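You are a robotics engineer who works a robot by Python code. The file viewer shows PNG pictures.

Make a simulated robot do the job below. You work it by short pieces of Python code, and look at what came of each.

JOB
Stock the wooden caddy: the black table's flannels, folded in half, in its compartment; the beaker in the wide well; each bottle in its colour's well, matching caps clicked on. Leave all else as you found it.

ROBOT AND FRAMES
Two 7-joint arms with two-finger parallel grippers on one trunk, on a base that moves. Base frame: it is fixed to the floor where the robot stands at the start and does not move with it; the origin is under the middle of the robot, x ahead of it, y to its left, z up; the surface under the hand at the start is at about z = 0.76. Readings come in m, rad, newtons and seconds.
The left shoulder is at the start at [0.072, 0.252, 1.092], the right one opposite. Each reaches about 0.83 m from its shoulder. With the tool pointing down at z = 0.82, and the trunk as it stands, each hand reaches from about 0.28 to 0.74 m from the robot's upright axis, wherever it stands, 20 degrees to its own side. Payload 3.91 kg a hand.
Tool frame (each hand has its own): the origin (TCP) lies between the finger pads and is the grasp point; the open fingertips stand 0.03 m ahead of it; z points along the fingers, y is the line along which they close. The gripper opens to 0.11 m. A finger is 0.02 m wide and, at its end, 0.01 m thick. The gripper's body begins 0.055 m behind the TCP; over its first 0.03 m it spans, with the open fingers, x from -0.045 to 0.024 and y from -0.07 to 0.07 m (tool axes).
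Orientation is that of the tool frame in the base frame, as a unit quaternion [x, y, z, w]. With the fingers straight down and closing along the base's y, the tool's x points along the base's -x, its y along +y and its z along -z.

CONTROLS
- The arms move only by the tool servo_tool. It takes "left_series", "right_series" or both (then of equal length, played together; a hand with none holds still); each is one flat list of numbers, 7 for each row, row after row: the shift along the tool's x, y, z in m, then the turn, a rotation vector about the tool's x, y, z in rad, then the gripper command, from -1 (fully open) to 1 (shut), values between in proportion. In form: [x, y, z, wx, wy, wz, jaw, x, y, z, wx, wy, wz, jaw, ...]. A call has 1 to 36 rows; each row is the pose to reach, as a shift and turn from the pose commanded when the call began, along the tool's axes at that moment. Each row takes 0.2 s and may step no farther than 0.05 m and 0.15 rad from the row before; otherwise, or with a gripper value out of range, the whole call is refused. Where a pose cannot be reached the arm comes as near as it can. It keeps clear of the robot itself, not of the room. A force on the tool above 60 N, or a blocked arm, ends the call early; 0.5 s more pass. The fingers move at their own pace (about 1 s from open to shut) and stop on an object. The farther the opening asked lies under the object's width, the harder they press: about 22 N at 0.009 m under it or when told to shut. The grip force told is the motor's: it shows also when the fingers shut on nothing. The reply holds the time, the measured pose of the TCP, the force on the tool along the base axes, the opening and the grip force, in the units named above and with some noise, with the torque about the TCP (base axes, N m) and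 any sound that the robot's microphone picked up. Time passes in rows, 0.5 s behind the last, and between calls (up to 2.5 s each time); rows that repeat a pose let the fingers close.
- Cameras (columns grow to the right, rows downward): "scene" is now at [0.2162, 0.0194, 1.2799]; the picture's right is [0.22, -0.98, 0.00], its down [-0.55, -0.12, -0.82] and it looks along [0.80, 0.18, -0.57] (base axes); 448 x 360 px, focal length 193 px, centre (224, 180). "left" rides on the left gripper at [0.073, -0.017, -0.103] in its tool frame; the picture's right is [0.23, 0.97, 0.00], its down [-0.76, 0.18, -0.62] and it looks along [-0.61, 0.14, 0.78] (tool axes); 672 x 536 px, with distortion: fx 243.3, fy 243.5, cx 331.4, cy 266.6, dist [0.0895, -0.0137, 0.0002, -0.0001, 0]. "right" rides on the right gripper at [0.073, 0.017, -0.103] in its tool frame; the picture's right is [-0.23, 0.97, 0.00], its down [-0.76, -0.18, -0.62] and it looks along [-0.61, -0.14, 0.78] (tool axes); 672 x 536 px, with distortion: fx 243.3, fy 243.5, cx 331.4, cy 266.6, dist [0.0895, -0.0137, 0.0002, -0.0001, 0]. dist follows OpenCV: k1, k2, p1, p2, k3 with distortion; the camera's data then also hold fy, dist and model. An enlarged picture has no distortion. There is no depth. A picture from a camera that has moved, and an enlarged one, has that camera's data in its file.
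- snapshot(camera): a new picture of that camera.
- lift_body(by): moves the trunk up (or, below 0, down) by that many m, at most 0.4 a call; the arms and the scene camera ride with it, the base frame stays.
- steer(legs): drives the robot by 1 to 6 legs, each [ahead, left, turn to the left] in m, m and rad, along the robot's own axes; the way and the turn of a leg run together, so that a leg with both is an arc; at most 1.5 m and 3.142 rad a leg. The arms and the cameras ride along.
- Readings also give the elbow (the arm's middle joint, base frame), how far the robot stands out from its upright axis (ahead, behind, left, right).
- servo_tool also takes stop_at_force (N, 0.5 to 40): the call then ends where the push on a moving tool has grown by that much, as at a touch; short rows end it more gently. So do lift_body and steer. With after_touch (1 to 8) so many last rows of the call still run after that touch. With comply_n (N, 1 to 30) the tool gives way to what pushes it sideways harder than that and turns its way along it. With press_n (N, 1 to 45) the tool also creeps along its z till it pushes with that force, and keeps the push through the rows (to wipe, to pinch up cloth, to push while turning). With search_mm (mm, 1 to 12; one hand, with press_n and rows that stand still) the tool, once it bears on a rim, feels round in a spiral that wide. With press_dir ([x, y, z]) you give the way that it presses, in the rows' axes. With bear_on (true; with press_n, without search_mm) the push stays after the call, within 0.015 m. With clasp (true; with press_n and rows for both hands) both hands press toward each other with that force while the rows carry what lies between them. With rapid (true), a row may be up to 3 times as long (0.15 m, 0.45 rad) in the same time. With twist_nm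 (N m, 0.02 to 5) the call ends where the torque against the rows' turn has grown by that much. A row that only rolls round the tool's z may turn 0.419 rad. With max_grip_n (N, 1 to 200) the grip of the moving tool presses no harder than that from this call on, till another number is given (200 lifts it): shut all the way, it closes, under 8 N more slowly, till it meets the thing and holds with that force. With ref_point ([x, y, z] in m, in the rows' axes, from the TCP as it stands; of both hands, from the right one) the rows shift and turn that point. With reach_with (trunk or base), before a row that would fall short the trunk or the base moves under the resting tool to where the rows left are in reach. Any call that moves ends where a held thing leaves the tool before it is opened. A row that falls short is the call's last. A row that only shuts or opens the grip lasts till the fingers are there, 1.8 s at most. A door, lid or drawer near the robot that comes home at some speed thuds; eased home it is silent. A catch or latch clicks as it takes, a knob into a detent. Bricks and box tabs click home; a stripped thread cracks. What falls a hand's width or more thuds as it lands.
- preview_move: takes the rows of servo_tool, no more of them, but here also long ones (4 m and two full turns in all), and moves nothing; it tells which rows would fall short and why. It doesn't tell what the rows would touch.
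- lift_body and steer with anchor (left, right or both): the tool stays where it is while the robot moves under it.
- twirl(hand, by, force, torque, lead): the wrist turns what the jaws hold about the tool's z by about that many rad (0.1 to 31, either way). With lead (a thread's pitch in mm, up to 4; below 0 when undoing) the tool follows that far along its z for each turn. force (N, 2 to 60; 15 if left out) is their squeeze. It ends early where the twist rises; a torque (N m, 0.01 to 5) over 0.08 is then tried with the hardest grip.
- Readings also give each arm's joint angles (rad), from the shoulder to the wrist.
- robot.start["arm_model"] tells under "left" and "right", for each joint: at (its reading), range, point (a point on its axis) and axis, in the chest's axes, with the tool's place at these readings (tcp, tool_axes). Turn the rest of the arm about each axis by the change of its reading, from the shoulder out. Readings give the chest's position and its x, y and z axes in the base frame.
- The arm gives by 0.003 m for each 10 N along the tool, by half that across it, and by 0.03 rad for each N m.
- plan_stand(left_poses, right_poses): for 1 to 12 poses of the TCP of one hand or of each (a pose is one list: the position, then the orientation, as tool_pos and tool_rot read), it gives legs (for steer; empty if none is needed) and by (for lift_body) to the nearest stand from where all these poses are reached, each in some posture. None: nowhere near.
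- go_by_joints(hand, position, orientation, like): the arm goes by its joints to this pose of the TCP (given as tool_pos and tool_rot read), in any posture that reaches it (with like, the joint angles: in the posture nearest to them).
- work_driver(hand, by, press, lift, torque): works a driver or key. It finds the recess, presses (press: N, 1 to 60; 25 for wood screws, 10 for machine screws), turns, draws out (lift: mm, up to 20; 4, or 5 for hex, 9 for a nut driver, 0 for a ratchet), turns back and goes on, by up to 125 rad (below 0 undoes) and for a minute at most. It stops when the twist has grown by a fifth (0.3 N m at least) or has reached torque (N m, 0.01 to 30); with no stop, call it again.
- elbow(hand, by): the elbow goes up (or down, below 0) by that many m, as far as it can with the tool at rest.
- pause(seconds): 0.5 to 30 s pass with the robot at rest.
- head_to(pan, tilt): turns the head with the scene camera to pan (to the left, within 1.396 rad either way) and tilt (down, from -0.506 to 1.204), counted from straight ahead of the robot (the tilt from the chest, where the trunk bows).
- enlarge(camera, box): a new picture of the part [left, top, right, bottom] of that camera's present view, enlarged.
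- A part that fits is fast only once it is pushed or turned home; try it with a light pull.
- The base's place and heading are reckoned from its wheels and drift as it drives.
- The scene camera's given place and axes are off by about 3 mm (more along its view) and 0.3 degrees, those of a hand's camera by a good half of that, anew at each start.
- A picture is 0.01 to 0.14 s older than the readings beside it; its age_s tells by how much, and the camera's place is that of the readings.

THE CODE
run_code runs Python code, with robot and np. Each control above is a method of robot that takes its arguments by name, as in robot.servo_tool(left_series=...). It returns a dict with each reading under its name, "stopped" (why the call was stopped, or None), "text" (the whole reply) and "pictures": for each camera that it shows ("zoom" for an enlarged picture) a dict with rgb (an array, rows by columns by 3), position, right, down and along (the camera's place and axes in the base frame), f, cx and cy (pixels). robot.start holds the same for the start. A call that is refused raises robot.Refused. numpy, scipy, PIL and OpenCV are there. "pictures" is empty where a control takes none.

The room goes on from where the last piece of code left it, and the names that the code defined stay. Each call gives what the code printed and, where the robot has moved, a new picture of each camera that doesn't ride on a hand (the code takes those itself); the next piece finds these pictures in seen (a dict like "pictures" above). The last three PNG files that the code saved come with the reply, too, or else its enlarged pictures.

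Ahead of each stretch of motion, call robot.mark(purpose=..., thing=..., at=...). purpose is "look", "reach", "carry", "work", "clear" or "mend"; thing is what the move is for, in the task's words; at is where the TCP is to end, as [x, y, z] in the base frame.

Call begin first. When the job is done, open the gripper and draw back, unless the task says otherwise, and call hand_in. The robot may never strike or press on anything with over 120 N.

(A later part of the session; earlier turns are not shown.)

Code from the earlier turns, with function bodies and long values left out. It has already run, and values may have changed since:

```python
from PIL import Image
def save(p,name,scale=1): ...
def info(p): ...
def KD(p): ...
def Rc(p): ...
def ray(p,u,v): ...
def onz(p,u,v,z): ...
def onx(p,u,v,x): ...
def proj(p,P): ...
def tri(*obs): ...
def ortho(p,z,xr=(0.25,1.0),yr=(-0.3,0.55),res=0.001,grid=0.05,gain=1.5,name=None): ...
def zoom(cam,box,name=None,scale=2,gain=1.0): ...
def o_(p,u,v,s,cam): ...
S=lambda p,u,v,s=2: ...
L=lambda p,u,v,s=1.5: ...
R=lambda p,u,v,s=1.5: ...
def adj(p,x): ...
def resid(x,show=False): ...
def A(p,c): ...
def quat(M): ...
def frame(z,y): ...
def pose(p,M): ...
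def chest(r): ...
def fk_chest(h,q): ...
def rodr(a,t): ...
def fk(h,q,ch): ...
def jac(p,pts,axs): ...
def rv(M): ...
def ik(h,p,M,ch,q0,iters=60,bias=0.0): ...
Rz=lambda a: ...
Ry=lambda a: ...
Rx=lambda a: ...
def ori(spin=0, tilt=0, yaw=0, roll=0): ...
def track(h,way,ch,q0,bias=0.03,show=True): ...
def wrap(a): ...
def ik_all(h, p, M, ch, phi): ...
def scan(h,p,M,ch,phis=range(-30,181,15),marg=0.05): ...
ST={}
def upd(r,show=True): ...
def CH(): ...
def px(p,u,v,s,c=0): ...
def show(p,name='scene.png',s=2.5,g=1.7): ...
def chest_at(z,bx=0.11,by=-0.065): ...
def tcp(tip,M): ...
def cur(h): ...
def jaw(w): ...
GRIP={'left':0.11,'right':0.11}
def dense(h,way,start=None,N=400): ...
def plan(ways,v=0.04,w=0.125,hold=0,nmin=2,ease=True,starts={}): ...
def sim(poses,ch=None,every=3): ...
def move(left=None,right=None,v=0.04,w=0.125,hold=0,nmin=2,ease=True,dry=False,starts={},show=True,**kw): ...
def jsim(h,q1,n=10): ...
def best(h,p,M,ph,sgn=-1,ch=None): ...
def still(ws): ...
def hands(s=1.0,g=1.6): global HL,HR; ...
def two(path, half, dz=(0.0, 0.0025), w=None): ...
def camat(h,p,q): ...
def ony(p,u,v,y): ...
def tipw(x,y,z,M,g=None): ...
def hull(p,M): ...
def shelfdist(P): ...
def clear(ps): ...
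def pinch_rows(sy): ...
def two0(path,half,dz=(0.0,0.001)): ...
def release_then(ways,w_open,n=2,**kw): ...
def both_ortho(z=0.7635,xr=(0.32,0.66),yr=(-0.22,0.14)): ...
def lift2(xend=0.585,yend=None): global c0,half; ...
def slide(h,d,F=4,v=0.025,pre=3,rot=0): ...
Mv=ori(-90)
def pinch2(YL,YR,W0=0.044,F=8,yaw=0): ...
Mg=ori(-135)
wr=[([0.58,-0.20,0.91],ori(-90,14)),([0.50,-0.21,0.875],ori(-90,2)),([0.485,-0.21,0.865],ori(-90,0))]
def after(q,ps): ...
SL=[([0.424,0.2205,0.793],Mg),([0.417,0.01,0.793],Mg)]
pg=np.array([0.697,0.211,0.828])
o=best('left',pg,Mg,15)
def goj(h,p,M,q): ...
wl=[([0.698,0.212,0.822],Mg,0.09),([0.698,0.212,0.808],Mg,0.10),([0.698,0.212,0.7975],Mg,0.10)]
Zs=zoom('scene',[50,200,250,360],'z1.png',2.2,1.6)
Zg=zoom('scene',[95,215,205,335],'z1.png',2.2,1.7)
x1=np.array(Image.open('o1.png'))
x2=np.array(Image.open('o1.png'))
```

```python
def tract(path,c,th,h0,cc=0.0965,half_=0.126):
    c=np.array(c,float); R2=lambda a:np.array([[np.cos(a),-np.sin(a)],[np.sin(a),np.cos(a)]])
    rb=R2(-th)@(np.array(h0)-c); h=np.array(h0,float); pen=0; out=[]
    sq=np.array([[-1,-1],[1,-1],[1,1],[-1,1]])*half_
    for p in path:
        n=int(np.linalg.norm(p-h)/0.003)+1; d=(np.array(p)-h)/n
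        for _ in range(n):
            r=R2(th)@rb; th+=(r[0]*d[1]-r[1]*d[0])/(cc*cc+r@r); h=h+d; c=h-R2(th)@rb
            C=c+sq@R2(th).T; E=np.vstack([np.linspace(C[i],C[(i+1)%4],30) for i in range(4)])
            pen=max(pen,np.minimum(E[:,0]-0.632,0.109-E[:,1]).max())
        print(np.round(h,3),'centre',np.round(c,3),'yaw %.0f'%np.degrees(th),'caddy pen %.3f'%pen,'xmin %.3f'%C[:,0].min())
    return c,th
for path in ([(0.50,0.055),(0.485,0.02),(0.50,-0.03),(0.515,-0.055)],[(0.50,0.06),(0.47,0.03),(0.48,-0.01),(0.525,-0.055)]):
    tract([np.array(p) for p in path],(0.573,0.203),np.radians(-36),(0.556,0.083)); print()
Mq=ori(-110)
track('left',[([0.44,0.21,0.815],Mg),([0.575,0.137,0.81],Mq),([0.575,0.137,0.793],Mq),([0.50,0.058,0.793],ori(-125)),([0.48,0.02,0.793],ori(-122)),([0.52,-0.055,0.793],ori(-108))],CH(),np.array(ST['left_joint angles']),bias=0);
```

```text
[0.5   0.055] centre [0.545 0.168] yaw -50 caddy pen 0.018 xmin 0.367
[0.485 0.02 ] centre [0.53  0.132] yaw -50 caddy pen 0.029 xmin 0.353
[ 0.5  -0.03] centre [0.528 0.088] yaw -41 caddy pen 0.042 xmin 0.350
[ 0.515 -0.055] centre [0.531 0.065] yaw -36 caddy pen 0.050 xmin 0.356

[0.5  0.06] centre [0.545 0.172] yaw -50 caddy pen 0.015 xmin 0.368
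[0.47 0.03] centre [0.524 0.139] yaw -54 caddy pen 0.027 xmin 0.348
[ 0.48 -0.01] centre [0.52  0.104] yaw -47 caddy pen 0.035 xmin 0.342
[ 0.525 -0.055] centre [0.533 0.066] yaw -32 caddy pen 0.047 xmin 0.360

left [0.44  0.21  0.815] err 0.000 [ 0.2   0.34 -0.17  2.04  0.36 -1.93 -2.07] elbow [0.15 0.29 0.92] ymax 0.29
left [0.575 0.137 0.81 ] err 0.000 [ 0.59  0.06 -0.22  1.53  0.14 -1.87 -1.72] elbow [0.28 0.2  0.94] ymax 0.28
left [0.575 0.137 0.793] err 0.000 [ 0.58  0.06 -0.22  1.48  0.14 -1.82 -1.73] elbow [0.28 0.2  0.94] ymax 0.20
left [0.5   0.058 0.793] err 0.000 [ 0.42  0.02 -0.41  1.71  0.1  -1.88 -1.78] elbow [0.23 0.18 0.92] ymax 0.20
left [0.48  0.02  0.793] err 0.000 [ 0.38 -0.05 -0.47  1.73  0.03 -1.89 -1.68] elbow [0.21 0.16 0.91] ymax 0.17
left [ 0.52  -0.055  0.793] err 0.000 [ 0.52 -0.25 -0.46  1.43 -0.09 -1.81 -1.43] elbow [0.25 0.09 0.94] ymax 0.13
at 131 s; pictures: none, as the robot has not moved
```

```python
c_=(0.573,0.203); t_=np.radians(-36)
print('edge middle'); tract([np.array(p) for p in [(0.44,0.12),(0.41,0.08),(0.44,0.0),(0.49,-0.05)]],c_,t_,(0.505,0.135))
print('B now'); tract([np.array(p) for p in [(0.385,0.165),(0.375,0.10),(0.39,0.02),(0.44,-0.05)]],c_,t_,(0.467,0.181))
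print('left part of near edge, then edge middle')
c1,t1=tract([np.array(p) for p in [(0.45,0.315),(0.385,0.32)]],c_,t_,(0.522,0.305))
R2=lambda a:np.array([[np.cos(a),-np.sin(a)],[np.sin(a),np.cos(a)]])
h=c1+R2(t1)@np.array([0,-0.10]); print(h); tract([np.array(p) for p in [(0.475,0.05),(0.485,-0.05)]],c1,t1,h)
print('far part of the left edge drawn to the front')
c1,t1=tract([np.array(p) for p in [(0.50,0.325),(0.45,0.325)]],c_,t_,(0.585,0.315))
```

```text
edge middle
[0.44 0.12] centre [0.518 0.176] yaw -45 caddy pen 0.014 xmin 0.340
[0.41 0.08] centre [0.484 0.142] yaw -41 caddy pen 0.014 xmin 0.306
[0.44 0.  ] centre [0.486 0.085] yaw -19 caddy pen 0.014 xmin 0.325
[ 0.49 -0.05] centre [0.506 0.045] yaw -1 caddy pen 0.014 xmin 0.379
B now
[0.385 0.165] centre [0.491 0.187] yaw -36 caddy pen 0.013 xmin 0.315
[0.375 0.1  ] centre [0.47  0.152] yaw -19 caddy pen 0.013 xmin 0.310
[0.39 0.02] centre [0.46  0.102] yaw 2 caddy pen 0.013 xmin 0.331
[ 0.44 -0.05] centre [0.473 0.053] yaw 25 caddy pen 0.013 xmin 0.306
left part of near edge, then edge middle
[0.45  0.315] centre [0.527 0.231] yaw -20 caddy pen 0.015 xmin 0.365
[0.385 0.32 ] centre [0.477 0.253] yaw -9 caddy pen 0.015 xmin 0.333
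[0.462  0.1539]
[0.475 0.05 ] centre [0.479 0.15 ] yaw -2 caddy pen 0.000 xmin 0.348
[ 0.485 -0.05 ] centre [0.483 0.05 ] yaw 1 caddy pen 0.000 xmin 0.355
far part of the left edge drawn to the front
[0.5   0.325] centre [0.535 0.218] yaw -12 caddy pen 0.016 xmin 0.386
[0.45  0.325] centre [0.509 0.229] yaw 2 caddy pen 0.016 xmin 0.379
at 131 s; pictures: none, as the robot has not moved
```

```python
hp=[(0.548,0.305),(0.47,0.322),(0.415,0.326)]
c1,t1=tract([np.array(p) for p in hp[1:]],c_,t_,hp[0])
def fingerA(x,y,z,spin,lean=6):
    M=ori(spin); M=M@Rx(np.radians(-lean))
    s=-1 if M[2,1]>0 else 1
    off=M@np.array([0,s*0.055,0.03]); return (np.array([x,y,z])-off,M),off
(pA,MA),off=fingerA(*hp[0],0.768,-138); print(pA,off,MA)
if off[1]<0:
    def fingerA(x,y,z,spin,lean=6):
        M=ori(spin)@Rx(np.radians(lean)); s=-1 if M[2,1]>0 else 1
        off=M@np.array([0,s*0.055,0.03]); return (np.array([x,y,z])-off,M),off
    (pA,MA),off=fingerA(*hp[0],0.768,-138); print(pA,off,MA)
wl=[([0.432,0.222,0.815],Mg),(pA+[-0.03,-0.005,0.03],MA),(pA+[0,0,0.015],MA),(pA,MA)]
ps=move(left=wl,v=0.025,dry=True); clear(ps)
drag=[fingerA(*hp[1],0.763,-122)[0],fingerA(*hp[2],0.763,-112)[0]]
track('left',drag,CH(),after(np.array(ST['left_joint angles']),ps['left']),bias=0); clear({'left':[(p,M,0) for p,M in drag]}); print([p-0.19*M[:,2] for p,M in drag])
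```

```text
[0.47  0.322] centre [0.527 0.234] yaw -17 caddy pen 0.015 xmin 0.370
[0.415 0.326] centre [0.489 0.251] yaw -5 caddy pen 0.015 xmin 0.353
[0.5813 0.2656 0.8036] [-0.0333  0.0394 -0.0356] [[ 0.7635  0.6422  0.0675]
 [ 0.6458 -0.7593 -0.0798]
 [ 0.      0.1045 -0.9945]]
sim left rows 10 err 0.000 q [ 0.55  0.37 -0.14  1.5   0.47 -1.71 -2.32] elbow end [0.263  0.3016 0.9527] ymax 0.310 zmin 0.924
every row is in reach
left shelf-wrist 0.160 shelf-body 0.138 body zmin 0.851 y range 0.139 0.366
left [0.5129 0.2933 0.7986] err 0.000 [ 0.32  0.38  0.01  1.75  0.44 -1.75 -2.09] elbow [0.19 0.31 0.93] ymax 0.31
left [0.4622 0.3052 0.7986] err 0.000 [ 0.15  0.36  0.12  1.91  0.42 -1.76 -1.96] elbow [0.14 0.31 0.93] ymax 0.31
left shelf-wrist 0.234 shelf-body 0.221 body zmin 0.846 y range 0.220 0.412
[array([0.4964, 0.3044, 0.9875]), array([0.444 , 0.3132, 0.9875])]
at 131 s; pictures: scene
```

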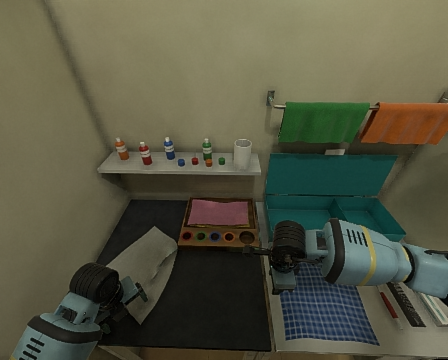

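```python
robot.mark(purpose='mend',thing="grey flannel",at=[0.455,0.283,0.80])
hp=[(0.545,0.298),(0.47,0.313),(0.418,0.316)]
tract([np.array(p) for p in hp[1:]],c_,t_,hp[0])
(pA,MA),off=fingerA(*hp[0],0.767,-148)
drag=[fingerA(*hp[1],0.767,-137)[0],fingerA(*hp[2],0.767,-129)[0]]
clear({'left':[(p,M,0) for p,M in drag]})
wl=[([0.432,0.222,0.815],Mg),(pA+[-0.03,-0.005,0.03],MA),(pA+[0,0,0.015],MA),(pA,MA)]
r=move(left=wl,v=0.025,show=False)
def pressmove(h,way,F=4,v=0.02,pre=3,w=0.08):
    p,M=cur(h); dz=p[2]-way[0][0][2]
    way=[(np.array(q[0])+[0,0,dz],q[1]) for q in way]
    out,ps=plan({h:way},v=v,w=w); k=h+'_series'; out[k]=[0,0,0,0,0,0,jaw(GRIP[h])]*pre+out[k]
    return upd(robot.servo_tool(**out,press_n=F,press_dir=[float(x) for x in M.T@np.array([0,0,-1.])]))
r=pressmove('left',drag,F=3)
hands(); Zg=zoom('scene',[50,220,210,360],'z1.png',2.2,1.7)
```

```text
[0.47  0.313] centre [0.526 0.231] yaw -18 caddy pen 0.015 xmin 0.368
[0.418 0.316] centre [0.489 0.247] yaw -7 caddy pen 0.015 xmin 0.349
left shelf-wrist 0.238 shelf-body 0.214 body zmin 0.850 y range 0.197 0.387
t 136.0 stopped None ["left joints allow a turn about the tool's z of: [1.396, -1.745]", 'stops so far: 2']
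  left [0.4578, 0.2822, 0.7996] [0.908, 0.415, 0.024, 0.046] F [3.1, -0.5, 3.0] w 0.0993 0.1 elb [0.1399, 0.3278, 0.936] q [0.147, 0.44, 0.005, 1.941, 0.508, -1.738, -2.121]
  right [0.485, -0.2103, 0.8652] [0.717, 0.697, 0.0, 0.002] F [0.3, 0.0, 0.3] w 0.0435 0.0 elb [0.374, -0.496, 1.0912] q [1.236, 0.653, -1.477, 1.946, -2.077, 1.504, -0.251]
  base [0.1098, -0.0649, -0.004] out [0.43, 0.28, 0.46, 0.5] chest [0.1137, -0.0657, 1.2425] [0.975, -0.0001, -0.2221]
at 136 s; pictures: scene, hands.png, z1.png
```

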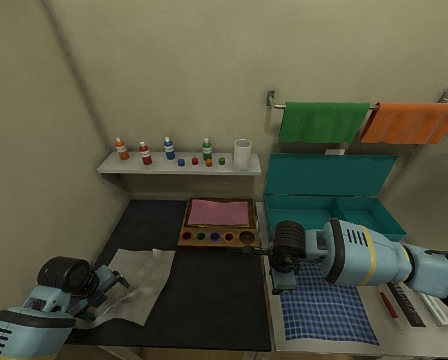

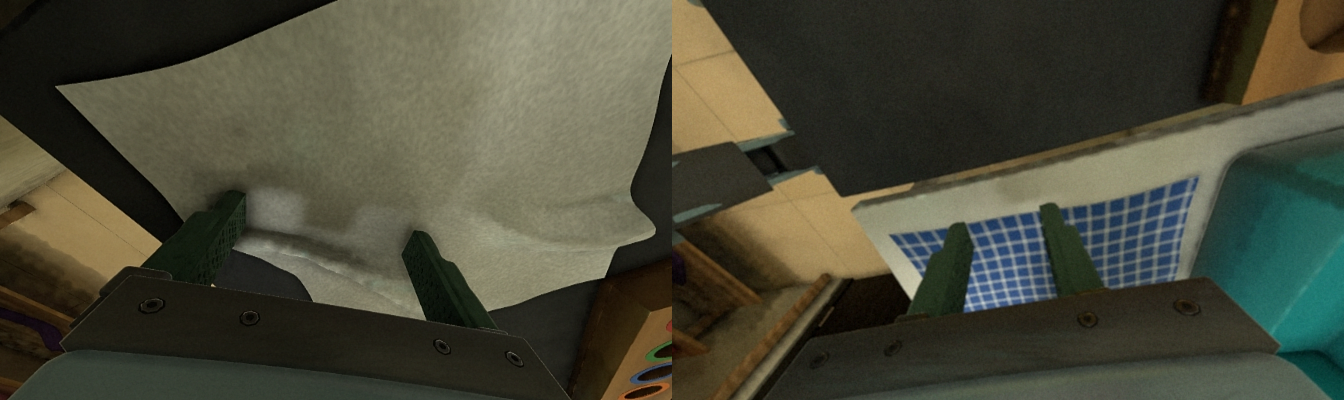

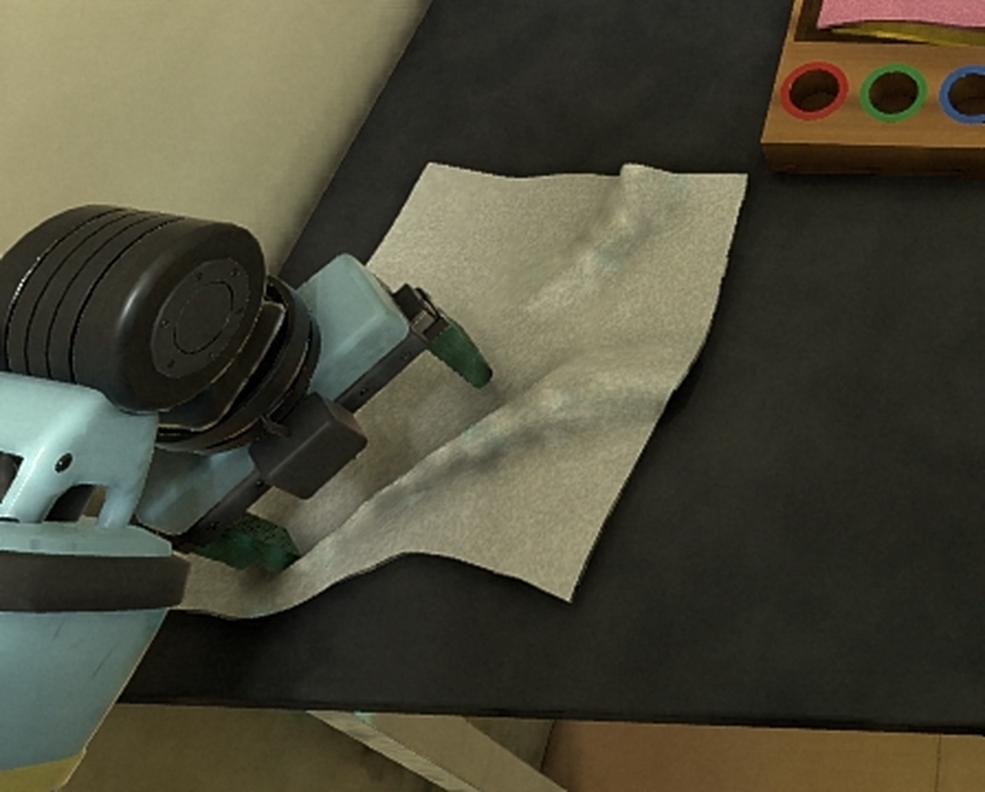

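```python
def two_ortho(Z,H,xr,yr,z=0.7635):
    ortho(A(Z,0),z,xr=xr,yr=yr,res=0.0007,grid=0.02,name='o1.png',gain=1.7); x1=np.array(Image.open('o1.png'))
    ortho(H,z,xr=xr,yr=yr,res=0.0007,grid=0.02,name='o1.png',gain=1.7); x2=np.array(Image.open('o1.png'))
    Image.fromarray(np.hstack([x1,x2])).save('o1.png')
two_ortho(Zg,HL,(0.34,0.70),(0.06,0.44))
```

```text
at 136 s; pictures: o1.png
```

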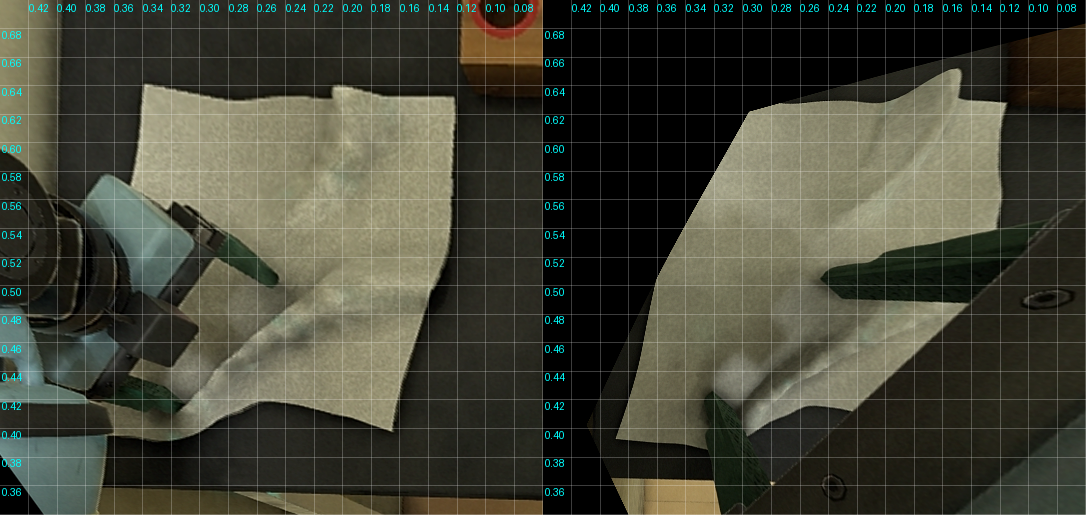

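```python
robot.mark(purpose='work',thing="grey flannel",at=[0.478,-0.05,0.793])
Ms=ori(-101)
wl=[([0.462,0.275,0.83],ori(-126)@Rx(np.radians(-4))*1 if False else cur('left')[1],0.10),([0.495,0.20,0.832],ori(-108),0.085),([0.506,0.163,0.812],Ms,0.085),([0.506,0.163,0.7965],Ms,0.085)]
ps=move(left=wl,v=0.022,dry=True)
r=move(left=wl,v=0.022,show=False)
p,M=cur('left')
way=[([0.488,0.142,p[2]],ori(-99),0.102),([0.481,0.06,p[2]],ori(-93),0.102),([0.478,-0.045,p[2]],ori(-90),0.102)]
GRIP['left']=0.102
out,ps=plan({'left':way},v=0.022,w=0.08); sim(ps)
out['left_series']=still([0.085]*3+[0.094,0.102])+out['left_series']
r=upd(robot.servo_tool(**out,press_n=4.5,press_dir=[float(x) for x in M.T@np.array([0,0,-1.])]))
hands(); Zg=zoom('scene',[110,232,270,360],'z1.png',2.2,1.7)
```

```text
sim left rows 10 err 0.000 q [ 0.39  0.2  -0.25  1.78  0.25 -1.88 -1.49] elbow end [0.216  0.2452 0.9197] ymax 0.330 zmin 0.920
every row is in reach
sim left rows 12 err 0.000 q [ 0.38 -0.24 -0.47  1.61 -0.15 -1.86 -1.14] elbow end [0.2087 0.0937 0.9268] ymax 0.222 zmin 0.911
t 142.5 stopped None ["left joints allow a turn about the tool's z of: [2.793, 0.0]", 'stops so far: 2']
  left [0.4784, -0.0437, 0.7935] [0.716, 0.698, 0.001, -0.001] F [-0.5, 3.3, 3.9] w 0.1023 0.1 elb [0.2281, 0.126, 0.924] q [0.44, -0.131, -0.581, 1.607, 0.012, -1.862, -0.997]
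  right [0.485, -0.21, 0.8654] [0.717, 0.697, 0.0, 0.002] F [0.4, -0.1, 0.5] w 0.0435 0.0 elb [0.374, -0.496, 1.0912] q [1.234, 0.651, -1.478, 1.943, -2.077, 1.501, -0.251]
  base [0.1098, -0.0649, -0.004] out [0.44, 0.28, 0.31, 0.5] chest [0.113, -0.0654, 1.2435] [0.9757, -0.0002, -0.2192]
at 143 s; pictures: scene, hands.png, z1.png
```

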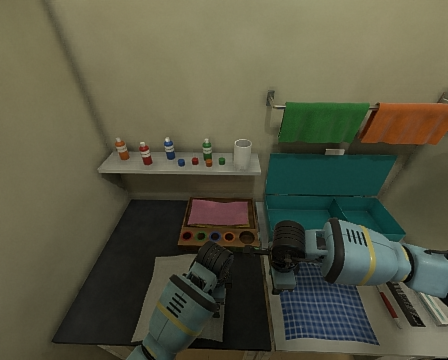

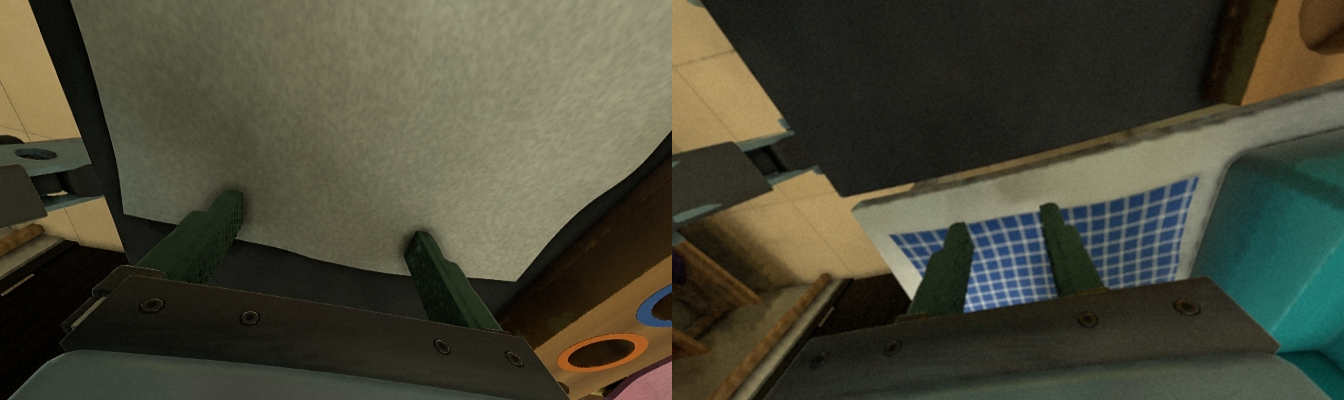

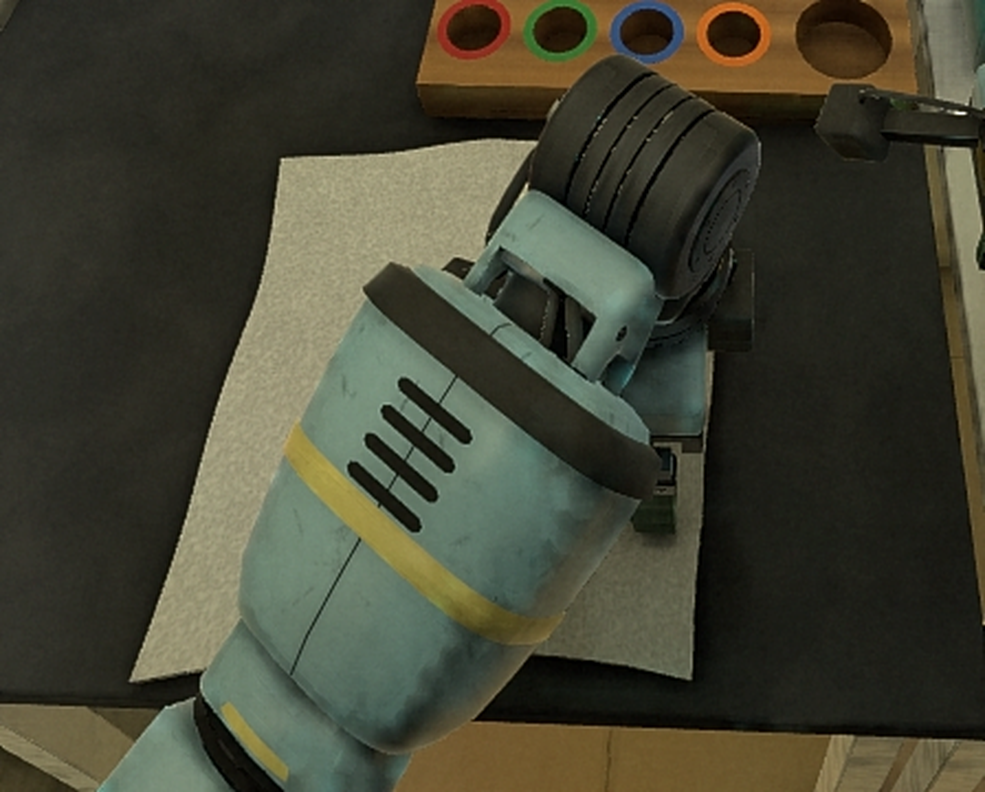

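```python
print([np.round(onz(*px(Zg,u,v,2.2),0.7635),3) for u,v in((280,158),(129,681),(692,680))],onz(HL,516,281,0.7635),onz(HL,125,212,0.7635))
robot.mark(purpose='reach',thing="grey flannel",at=[0.484,0.153,0.792])
wl=[([0.479,-0.038,0.812],Mv,0.10),([0.482,0.06,0.822],Mv,0.07),([0.484,0.153,0.814],Mv,0.044)]
wr=[([0.485,-0.205,0.863],Mv),([0.485,-0.14,0.845],Mv),([0.485,-0.052,0.82],Mv,0.044)]
out,ps=plan(dict(left=wl,right=wr),v=0.033); sim(ps)
r=move(left=wl,right=wr,v=0.033)
hands(); both_ortho(0.7635,(0.32,0.66),(-0.14,0.22)); Zs=zoom('scene',[110,232,270,360],'z1.png',2.2,1.6)
```

```text
[array([0.606, 0.19 , 0.764]), array([0.363, 0.189, 0.764]), array([ 0.363, -0.058,  0.764])] [ 0.6146 -0.06    0.7635] [ 0.3615 -0.0584  0.7635]
sim left rows 9 err 0.000 q [ 0.37  0.27 -0.33  1.89  0.32 -1.93 -1.19] elbow end [0.2079 0.2646 0.923 ] ymax 0.265 zmin 0.919
sim right rows 9 err 0.000 q [ 1.19  0.18 -1.54  1.56 -2.16  1.49 -0.15] elbow end [ 0.407  -0.3478  1.0511] ymax -0.348 zmin 1.051
t 144.9 stopped None ["left joints allow a turn about the tool's z of: [2.443, -1.047]", "right joints allow a turn about the tool's z of: [3.665, -2.967]", 'stops so far: 2']
  left [0.4842, 0.1517, 0.8115] [0.719, 0.695, -0.002, 0.003] F [-0.2, -0.6, 0.4] w 0.043 0.1 elb [0.2021, 0.249, 0.9178] q [0.347, 0.213, -0.279, 1.887, 0.262, -1.936, -1.25]
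  right [0.485, -0.0522, 0.8203] [0.719, 0.695, 0.0, -0.001] F [0.2, -0.2, 0.6] w 0.0435 0.0 elb [0.407, -0.3479, 1.05] q [1.189, 0.182, -1.532, 1.564, -2.162, 1.494, -0.145]
  base [0.1098, -0.0649, -0.004] out [0.43, 0.28, 0.38, 0.34] chest [0.1134, -0.0656, 1.2432] [0.9754, -0.0001, -0.2203]
at 145 s; pictures: scene, hands.png, o1.png, z1.png
```

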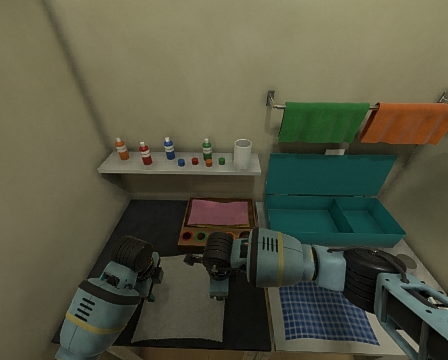

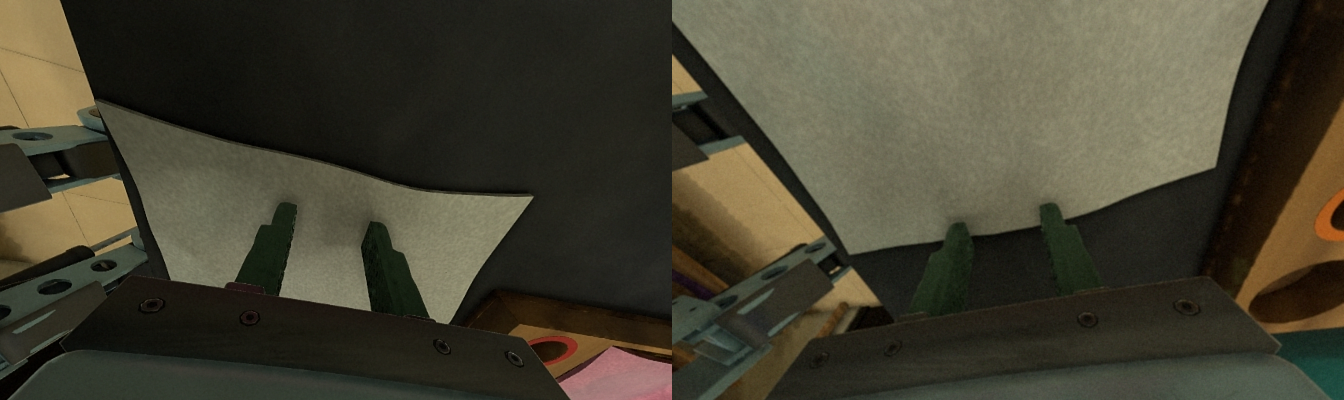

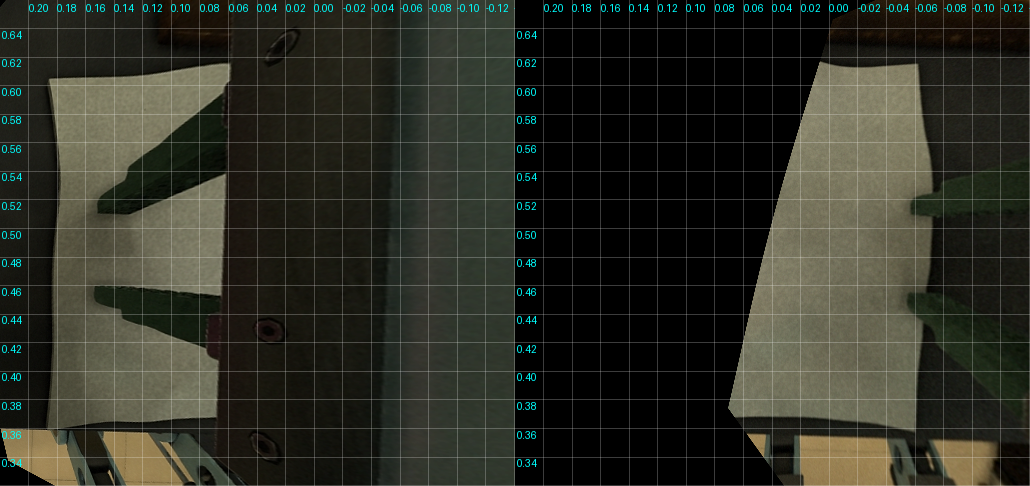

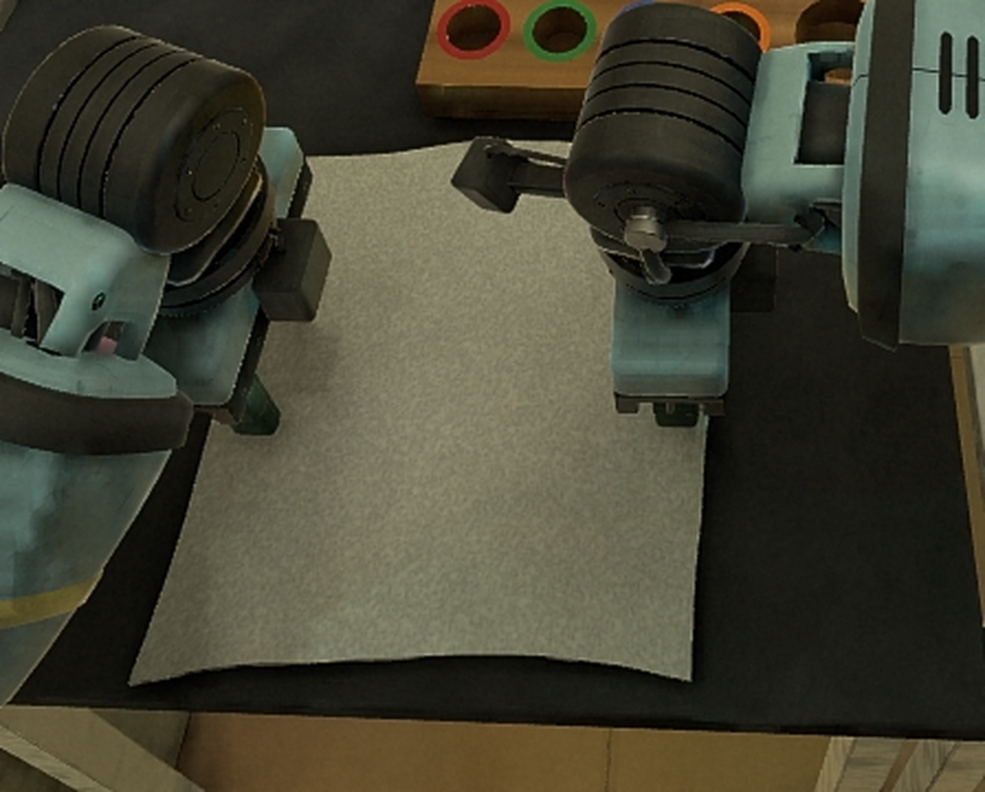

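```python
robot.mark(purpose='work',thing="grey flannel",at=[0.479,0.161,0.792])
r=pinch2([0.479,0.161],[0.4835,-0.050],yaw=2.5)
hands(); both_ortho(0.7635,(0.32,0.66),(-0.14,0.22))
h1=((cur('left')[0]-cur('right')[0])/2)[:2]; c0=(cur('left')[0]+cur('right')[0])/2
half=np.array([0.031,1.0])*np.linalg.norm(h1)/np.hypot(0.031,1); print(h1,half,c0)
P1=two([(c0[0]+0.002,c0[1],0.795,12),(c0[0]+0.02,c0[1]-0.001,0.85,27)],h1,dz=(0,0.002))
P1b=two([(0.535,c0[1]-0.008,0.89,34),(0.555,0.0,0.897,36),(0.578,-0.036,0.897,37),(0.62,-0.043,0.892,38),(0.68,-0.0435,0.882,38),(0.735,-0.044,0.864,39)],half,dz=(0,0.002))
for h in P1: P1[h]+=P1b[h]
move(**P1,v=0.022,w=0.08,dry=True);
```

```text
t 152.6 stopped None ["left joints allow a turn about the tool's z of: [2.443, -1.047]", "right joints allow a turn about the tool's z of: [3.665, -2.967]", 'stops so far: 2']
  left [0.4779, 0.1603, 0.7948] [0.703, 0.711, -0.001, -0.002] F [-2.9, -1.7, 7.4] w 0.0044 22.6 elb [0.1931, 0.2518, 0.9159] q [0.318, 0.222, -0.269, 1.862, 0.251, -1.892, -1.223]
  right [0.4833, -0.0496, 0.7948] [0.701, 0.713, -0.001, -0.003] F [-1.0, 0.2, 8.5] w 0.0063 6.8 elb [0.4019, -0.341, 1.0431] q [1.162, 0.161, -1.564, 1.494, -2.18, 1.436, -0.216]
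  base [0.1098, -0.0649, -0.004] out [0.43, 0.28, 0.38, 0.34] chest [0.1123, -0.066, 1.2429] [0.9757, -0.0001, -0.2192]
[-0.0027  0.105 ] [0.0033 0.1049] [0.4806 0.0553 0.7948]
sim left rows 22 err 0.000 q [ 0.75  0.03 -0.41  1.42 -0.02 -1.26 -1.18] elbow end [0.3231 0.1827 0.9646] ymax 0.277 zmin 0.915
sim right rows 22 err 0.000 q [ 1.41  0.33 -1.62  1.38 -2.59  1.12 -0.2 ] elbow end [ 0.4328 -0.3961  1.1164] ymax -0.345 zmin 1.043
every row is in reach
at 153 s; pictures: scene, hands.png, o1.png
```

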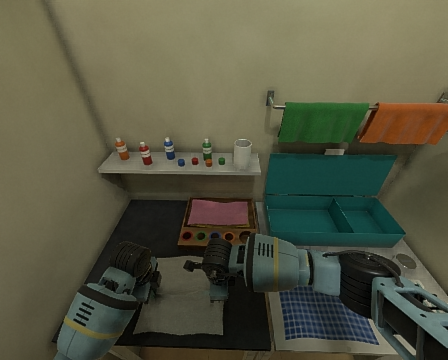

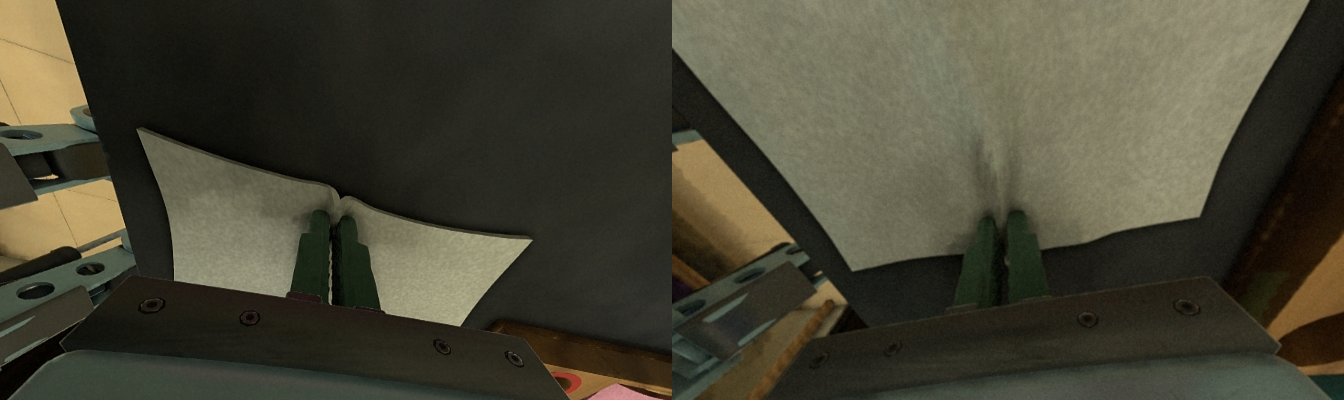

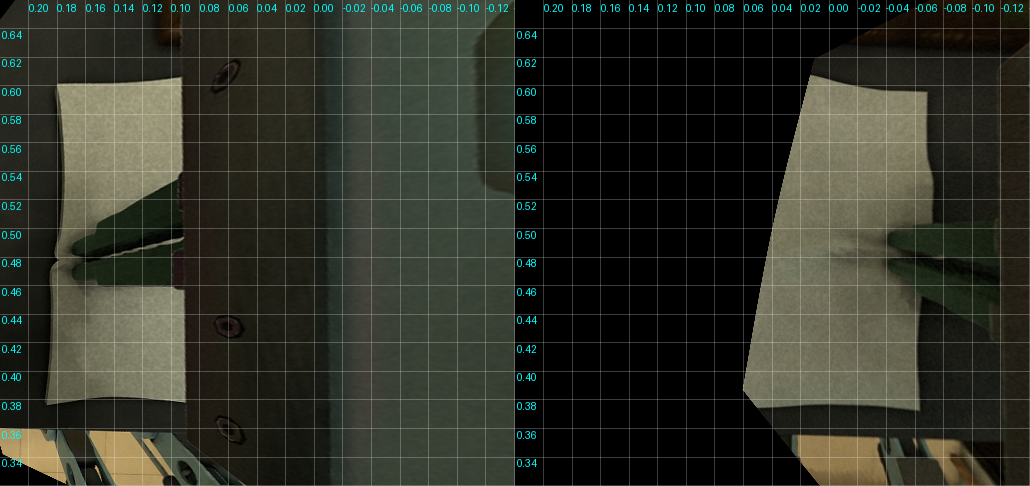

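```python
robot.mark(purpose='mend',thing="grey flannel",at=[0.486,0.161,0.792])
r=upd(robot.servo_tool(left_series=still([0.02,0.038,0.038]),press_n=4),False); GRIP['left']=0.038
M=ori(-90,0,2.5)
r=move(left=[([0.479,0.1605,0.802],M,0.044),([0.486,0.161,0.802],M,0.044),([0.4865,0.161,0.7965],M,0.044)],v=0.008,nmin=4,show=False)
hands(); print('spread',[np.round(onz(HL,u,v,0.7635),4) for u,v in ((330,230),)])
both_ortho(0.7635,(0.32,0.66),(-0.14,0.22))
```

```text
spread [array([0.4861, 0.1585, 0.7635])]
at 155 s; pictures: scene, hands.png, o1.png
```

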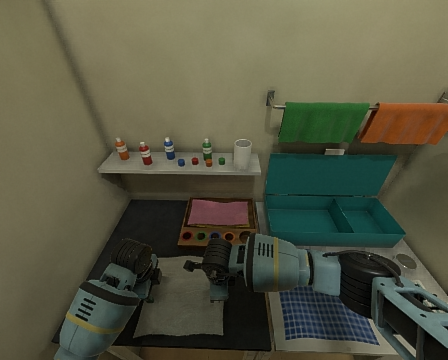

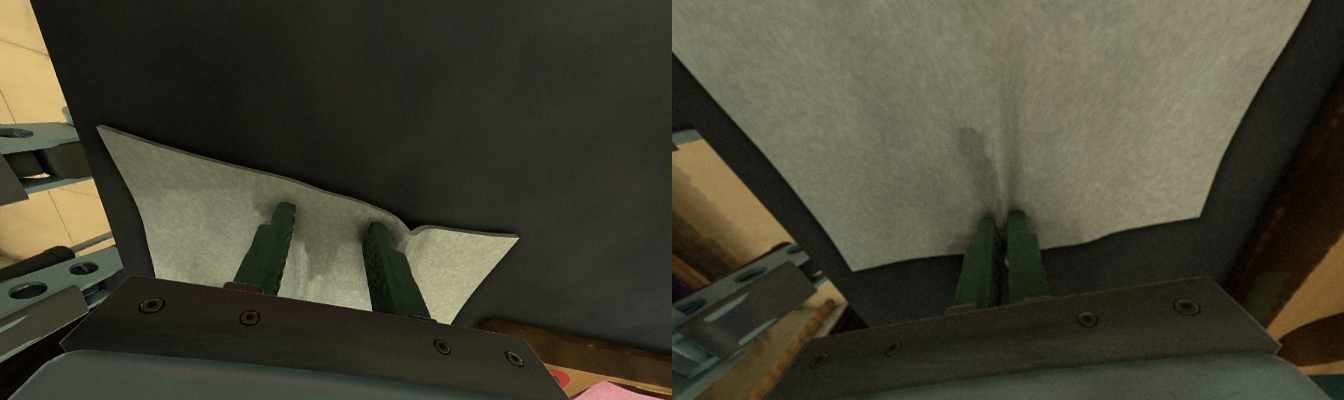

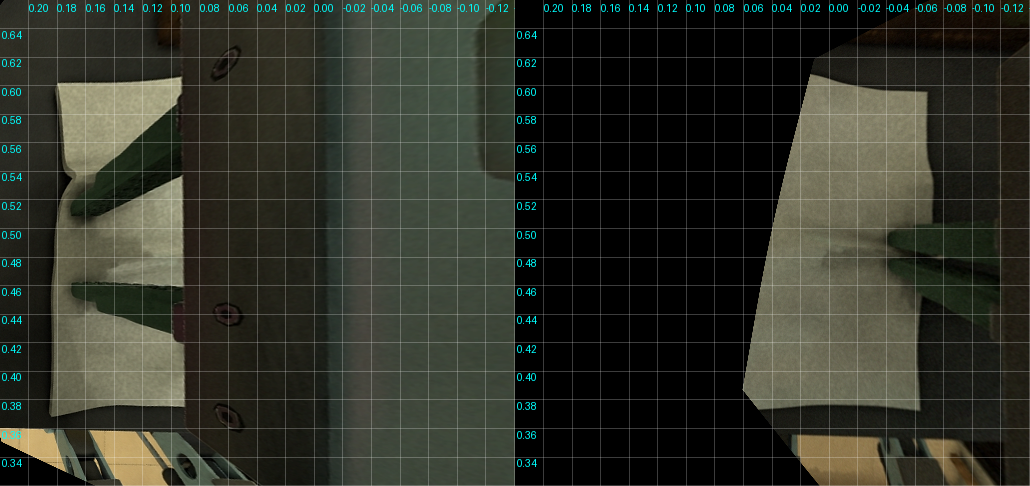

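```python
p,M=cur('left'); d=M.T@np.array([0.490-p[0],0,0])
rows=[float(x) for w in [0.042]*4+[0]*4 for x in (*d,0,0,0,jaw(w))]
r=upd(robot.servo_tool(left_series=rows,press_n=8)); GRIP['left']=0
hands(); both_ortho(0.7635,(0.32,0.66),(-0.14,0.22))
```

```text
t 161.7 stopped None ["left joints allow a turn about the tool's z of: [2.443, -1.222]", 'stops so far: 2']
  left [0.4902, 0.1605, 0.7931] [0.703, 0.711, 0.001, 0.003] F [-2.1, -1.6, 8.5] w 0.0069 6.2 elb [0.202, 0.2519, 0.918] q [0.347, 0.222, -0.272, 1.822, 0.26, -1.869, -1.229]
  right [0.4833, -0.0495, 0.795] [0.701, 0.713, -0.001, -0.004] F [-0.7, 0.4, 6.7] w 0.0063 6.8 elb [0.4019, -0.341, 1.0431] q [1.164, 0.161, -1.564, 1.496, -2.18, 1.436, -0.215]
  base [0.1098, -0.0649, -0.004] out [0.44, 0.28, 0.38, 0.34] chest [0.1124, -0.066, 1.243] [0.9756, 0.0, -0.2195]
at 162 s; pictures: scene, hands.png, o1.png
```

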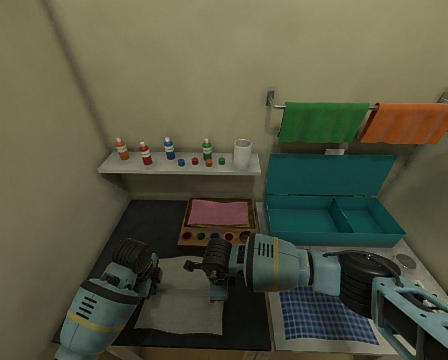

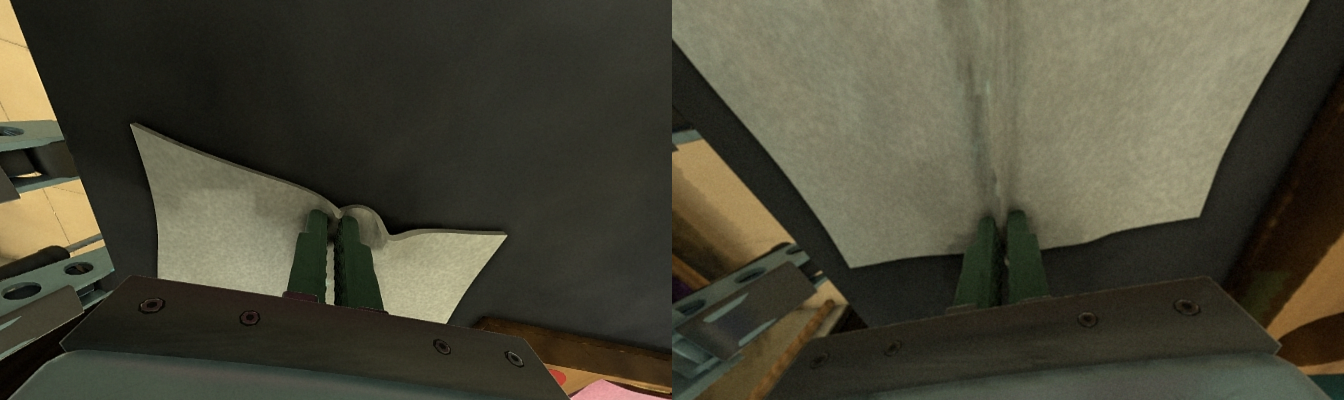

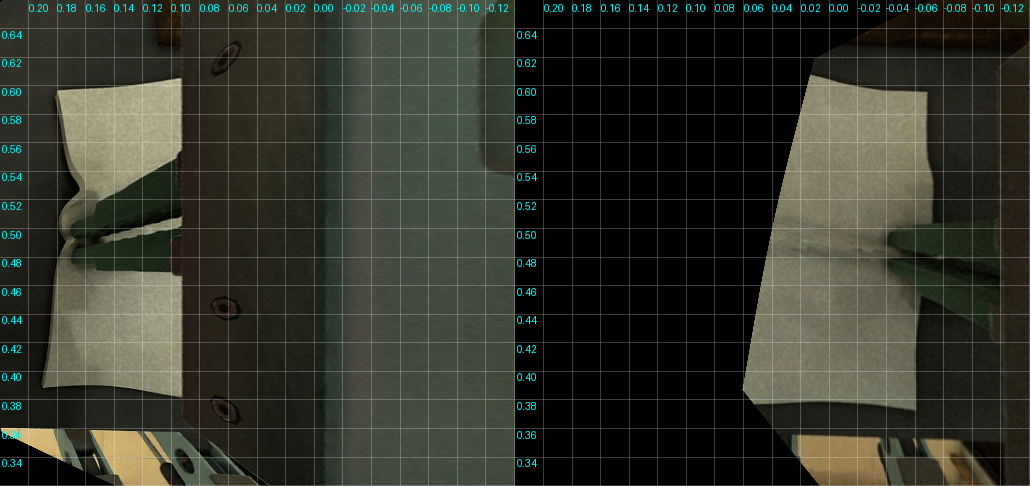

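```python
robot.mark(purpose='carry',thing="grey flannel",at=[0.815,0.058,0.832])
h1=((cur('left')[0]-cur('right')[0])/2)[:2]; c0=(cur('left')[0]+cur('right')[0])/2
half=np.array([0.031,1.0])*np.linalg.norm(h1)/np.hypot(0.031,1); print(h1,half,c0)
P1=two([(c0[0]+0.002,c0[1],0.795,12),(c0[0]+0.018,c0[1]-0.001,0.85,27),(0.535,c0[1]-0.008,0.892,34),(0.555,0.0,0.899,36),(0.578,-0.036,0.898,37),(0.62,-0.043,0.892,38),(0.68,-0.0435,0.882,38),(0.735,-0.044,0.864,39)],half,dz=(0,0.002))
out,ps=plan(P1,v=0.022,w=0.08); sim(ps)
for k in out: out[k]=[0,0,0,0,0,0,1.0]+out[k]
r=upd(robot.servo_tool(**out))
r=upd(robot.lift_body(by=-0.05,anchor='both'),False)
hands(); Zs=zoom('scene',[165,180,275,268],'z1.png',2.2,1.6)
```

```text
[0.0035 0.105 ] [0.0033 0.105 ] [0.4868 0.0555 0.7941]
sim left rows 22 err 0.000 q [ 0.75  0.03 -0.41  1.42 -0.02 -1.26 -1.17] elbow end [0.3235 0.1838 0.9649] ymax 0.277 zmin 0.916
sim right rows 22 err 0.000 q [ 1.41  0.33 -1.62  1.38 -2.59  1.12 -0.2 ] elbow end [ 0.4329 -0.3962  1.1165] ymax -0.345 zmin 1.043
t 166.7 stopped None ["left joints allow a turn about the tool's z of: [3.316, -1.047]", "right joints allow a turn about the tool's z of: [3.491, -3.316]", 'stops so far: 2']
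  left [0.7214, 0.0624, 0.8825] [0.676, 0.657, 0.232, 0.238] F [-0.1, -2.1, 0.3] w 0.0057 3.4 elb [0.3249, 0.1852, 0.9651] q [0.752, 0.033, -0.422, 1.405, -0.016, -1.251, -1.166]
  right [0.7125, -0.1496, 0.8884] [0.677, 0.656, 0.233, 0.24] F [0.2, 0.2, -0.5] w 0.0046 21.5 elb [0.44, -0.395, 1.1341] q [1.48, 0.325, -1.731, 1.384, -2.539, 1.077, -0.127]
  base [0.1098, -0.0649, -0.004] out [0.64, 0.28, 0.32, 0.4] chest [0.1133, -0.0657, 1.2431] [0.9755, -0.0001, -0.22]
at 168 s; pictures: scene, hands.png, z1.png
```

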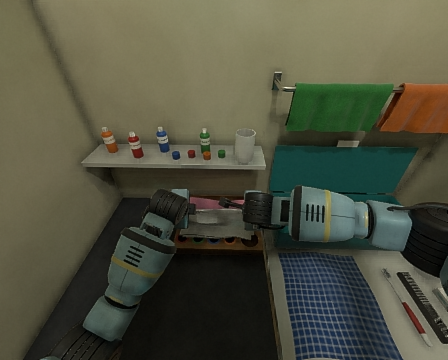

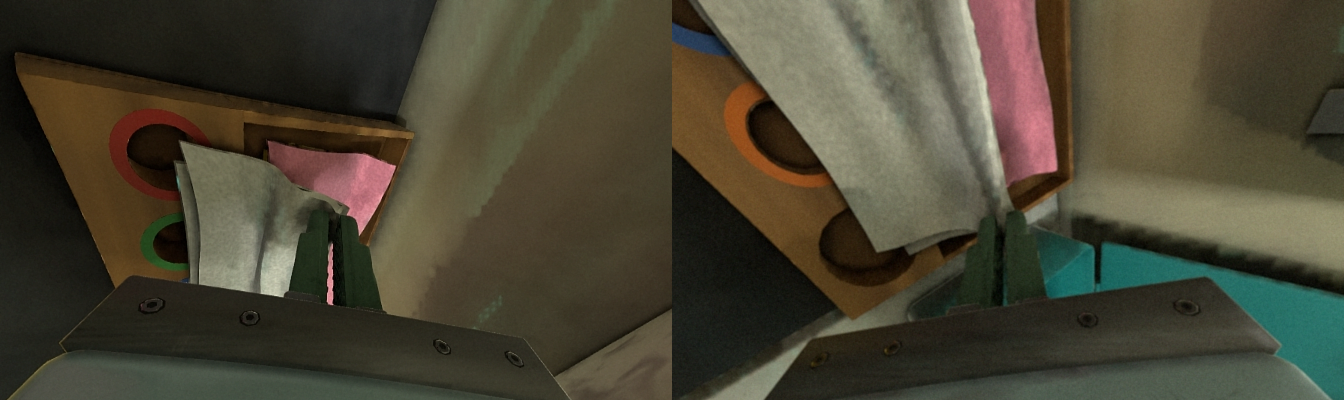

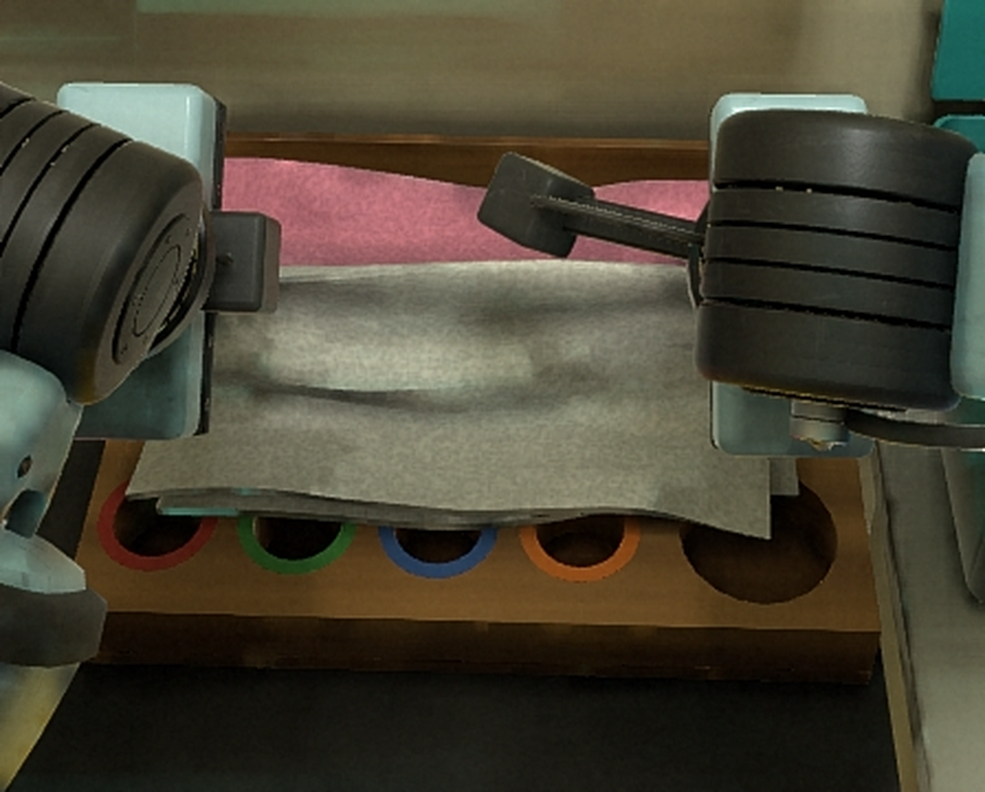

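```python
half=np.array([0.0028,0.103])
P3=two([(0.78,-0.045,0.842,40),(0.813,-0.0455,0.825,40),(0.828,-0.046,0.808,38)],half,dz=(0,0.002))
clear(plan(P3,v=0.015)[1])
r=move(**P3,v=0.015,w=0.08)
hands(); Zs=zoom('scene',[165,180,275,268],'z1.png',2.2,1.6)
both_ortho(0.787,(0.70,0.90),(-0.21,0.12))
```

```text
left shelf-wrist 0.031 shelf-body 0.038 body zmin 0.832 y range 0.012 0.158
right shelf-wrist 0.030 shelf-body 0.036 body zmin 0.834 y range -0.195 -0.051
t 170.5 stopped None ["left joints allow a turn about the tool's z of: [2.793, -1.571]", "right joints allow a turn about the tool's z of: [3.665, -2.967]", 'stops so far: 2']
  left [0.8119, 0.0578, 0.8308] [0.678, 0.659, 0.229, 0.233] F [-0.4, -0.8, 0.5] w 0.0057 3.2 elb [0.4039, 0.1621, 0.9541] q [1.117, -0.04, -0.384, 1.051, 0.002, -1.122, -1.21]
  right [0.8062, -0.1478, 0.8333] [0.678, 0.659, 0.227, 0.235] F [0.2, -0.8, -0.3] w 0.0046 21.8 elb [0.4759, -0.348, 1.0749] q [1.635, 0.18, -1.658, 1.004, -2.407, 0.937, -0.38]
  base [0.1098, -0.0649, -0.004] out [0.73, 0.28, 0.31, 0.36] chest [0.1425, -0.0655, 1.1895] [0.9276, -0.0001, -0.3735]
at 171 s; pictures: scene, hands.png, z1.png, o1.png
```

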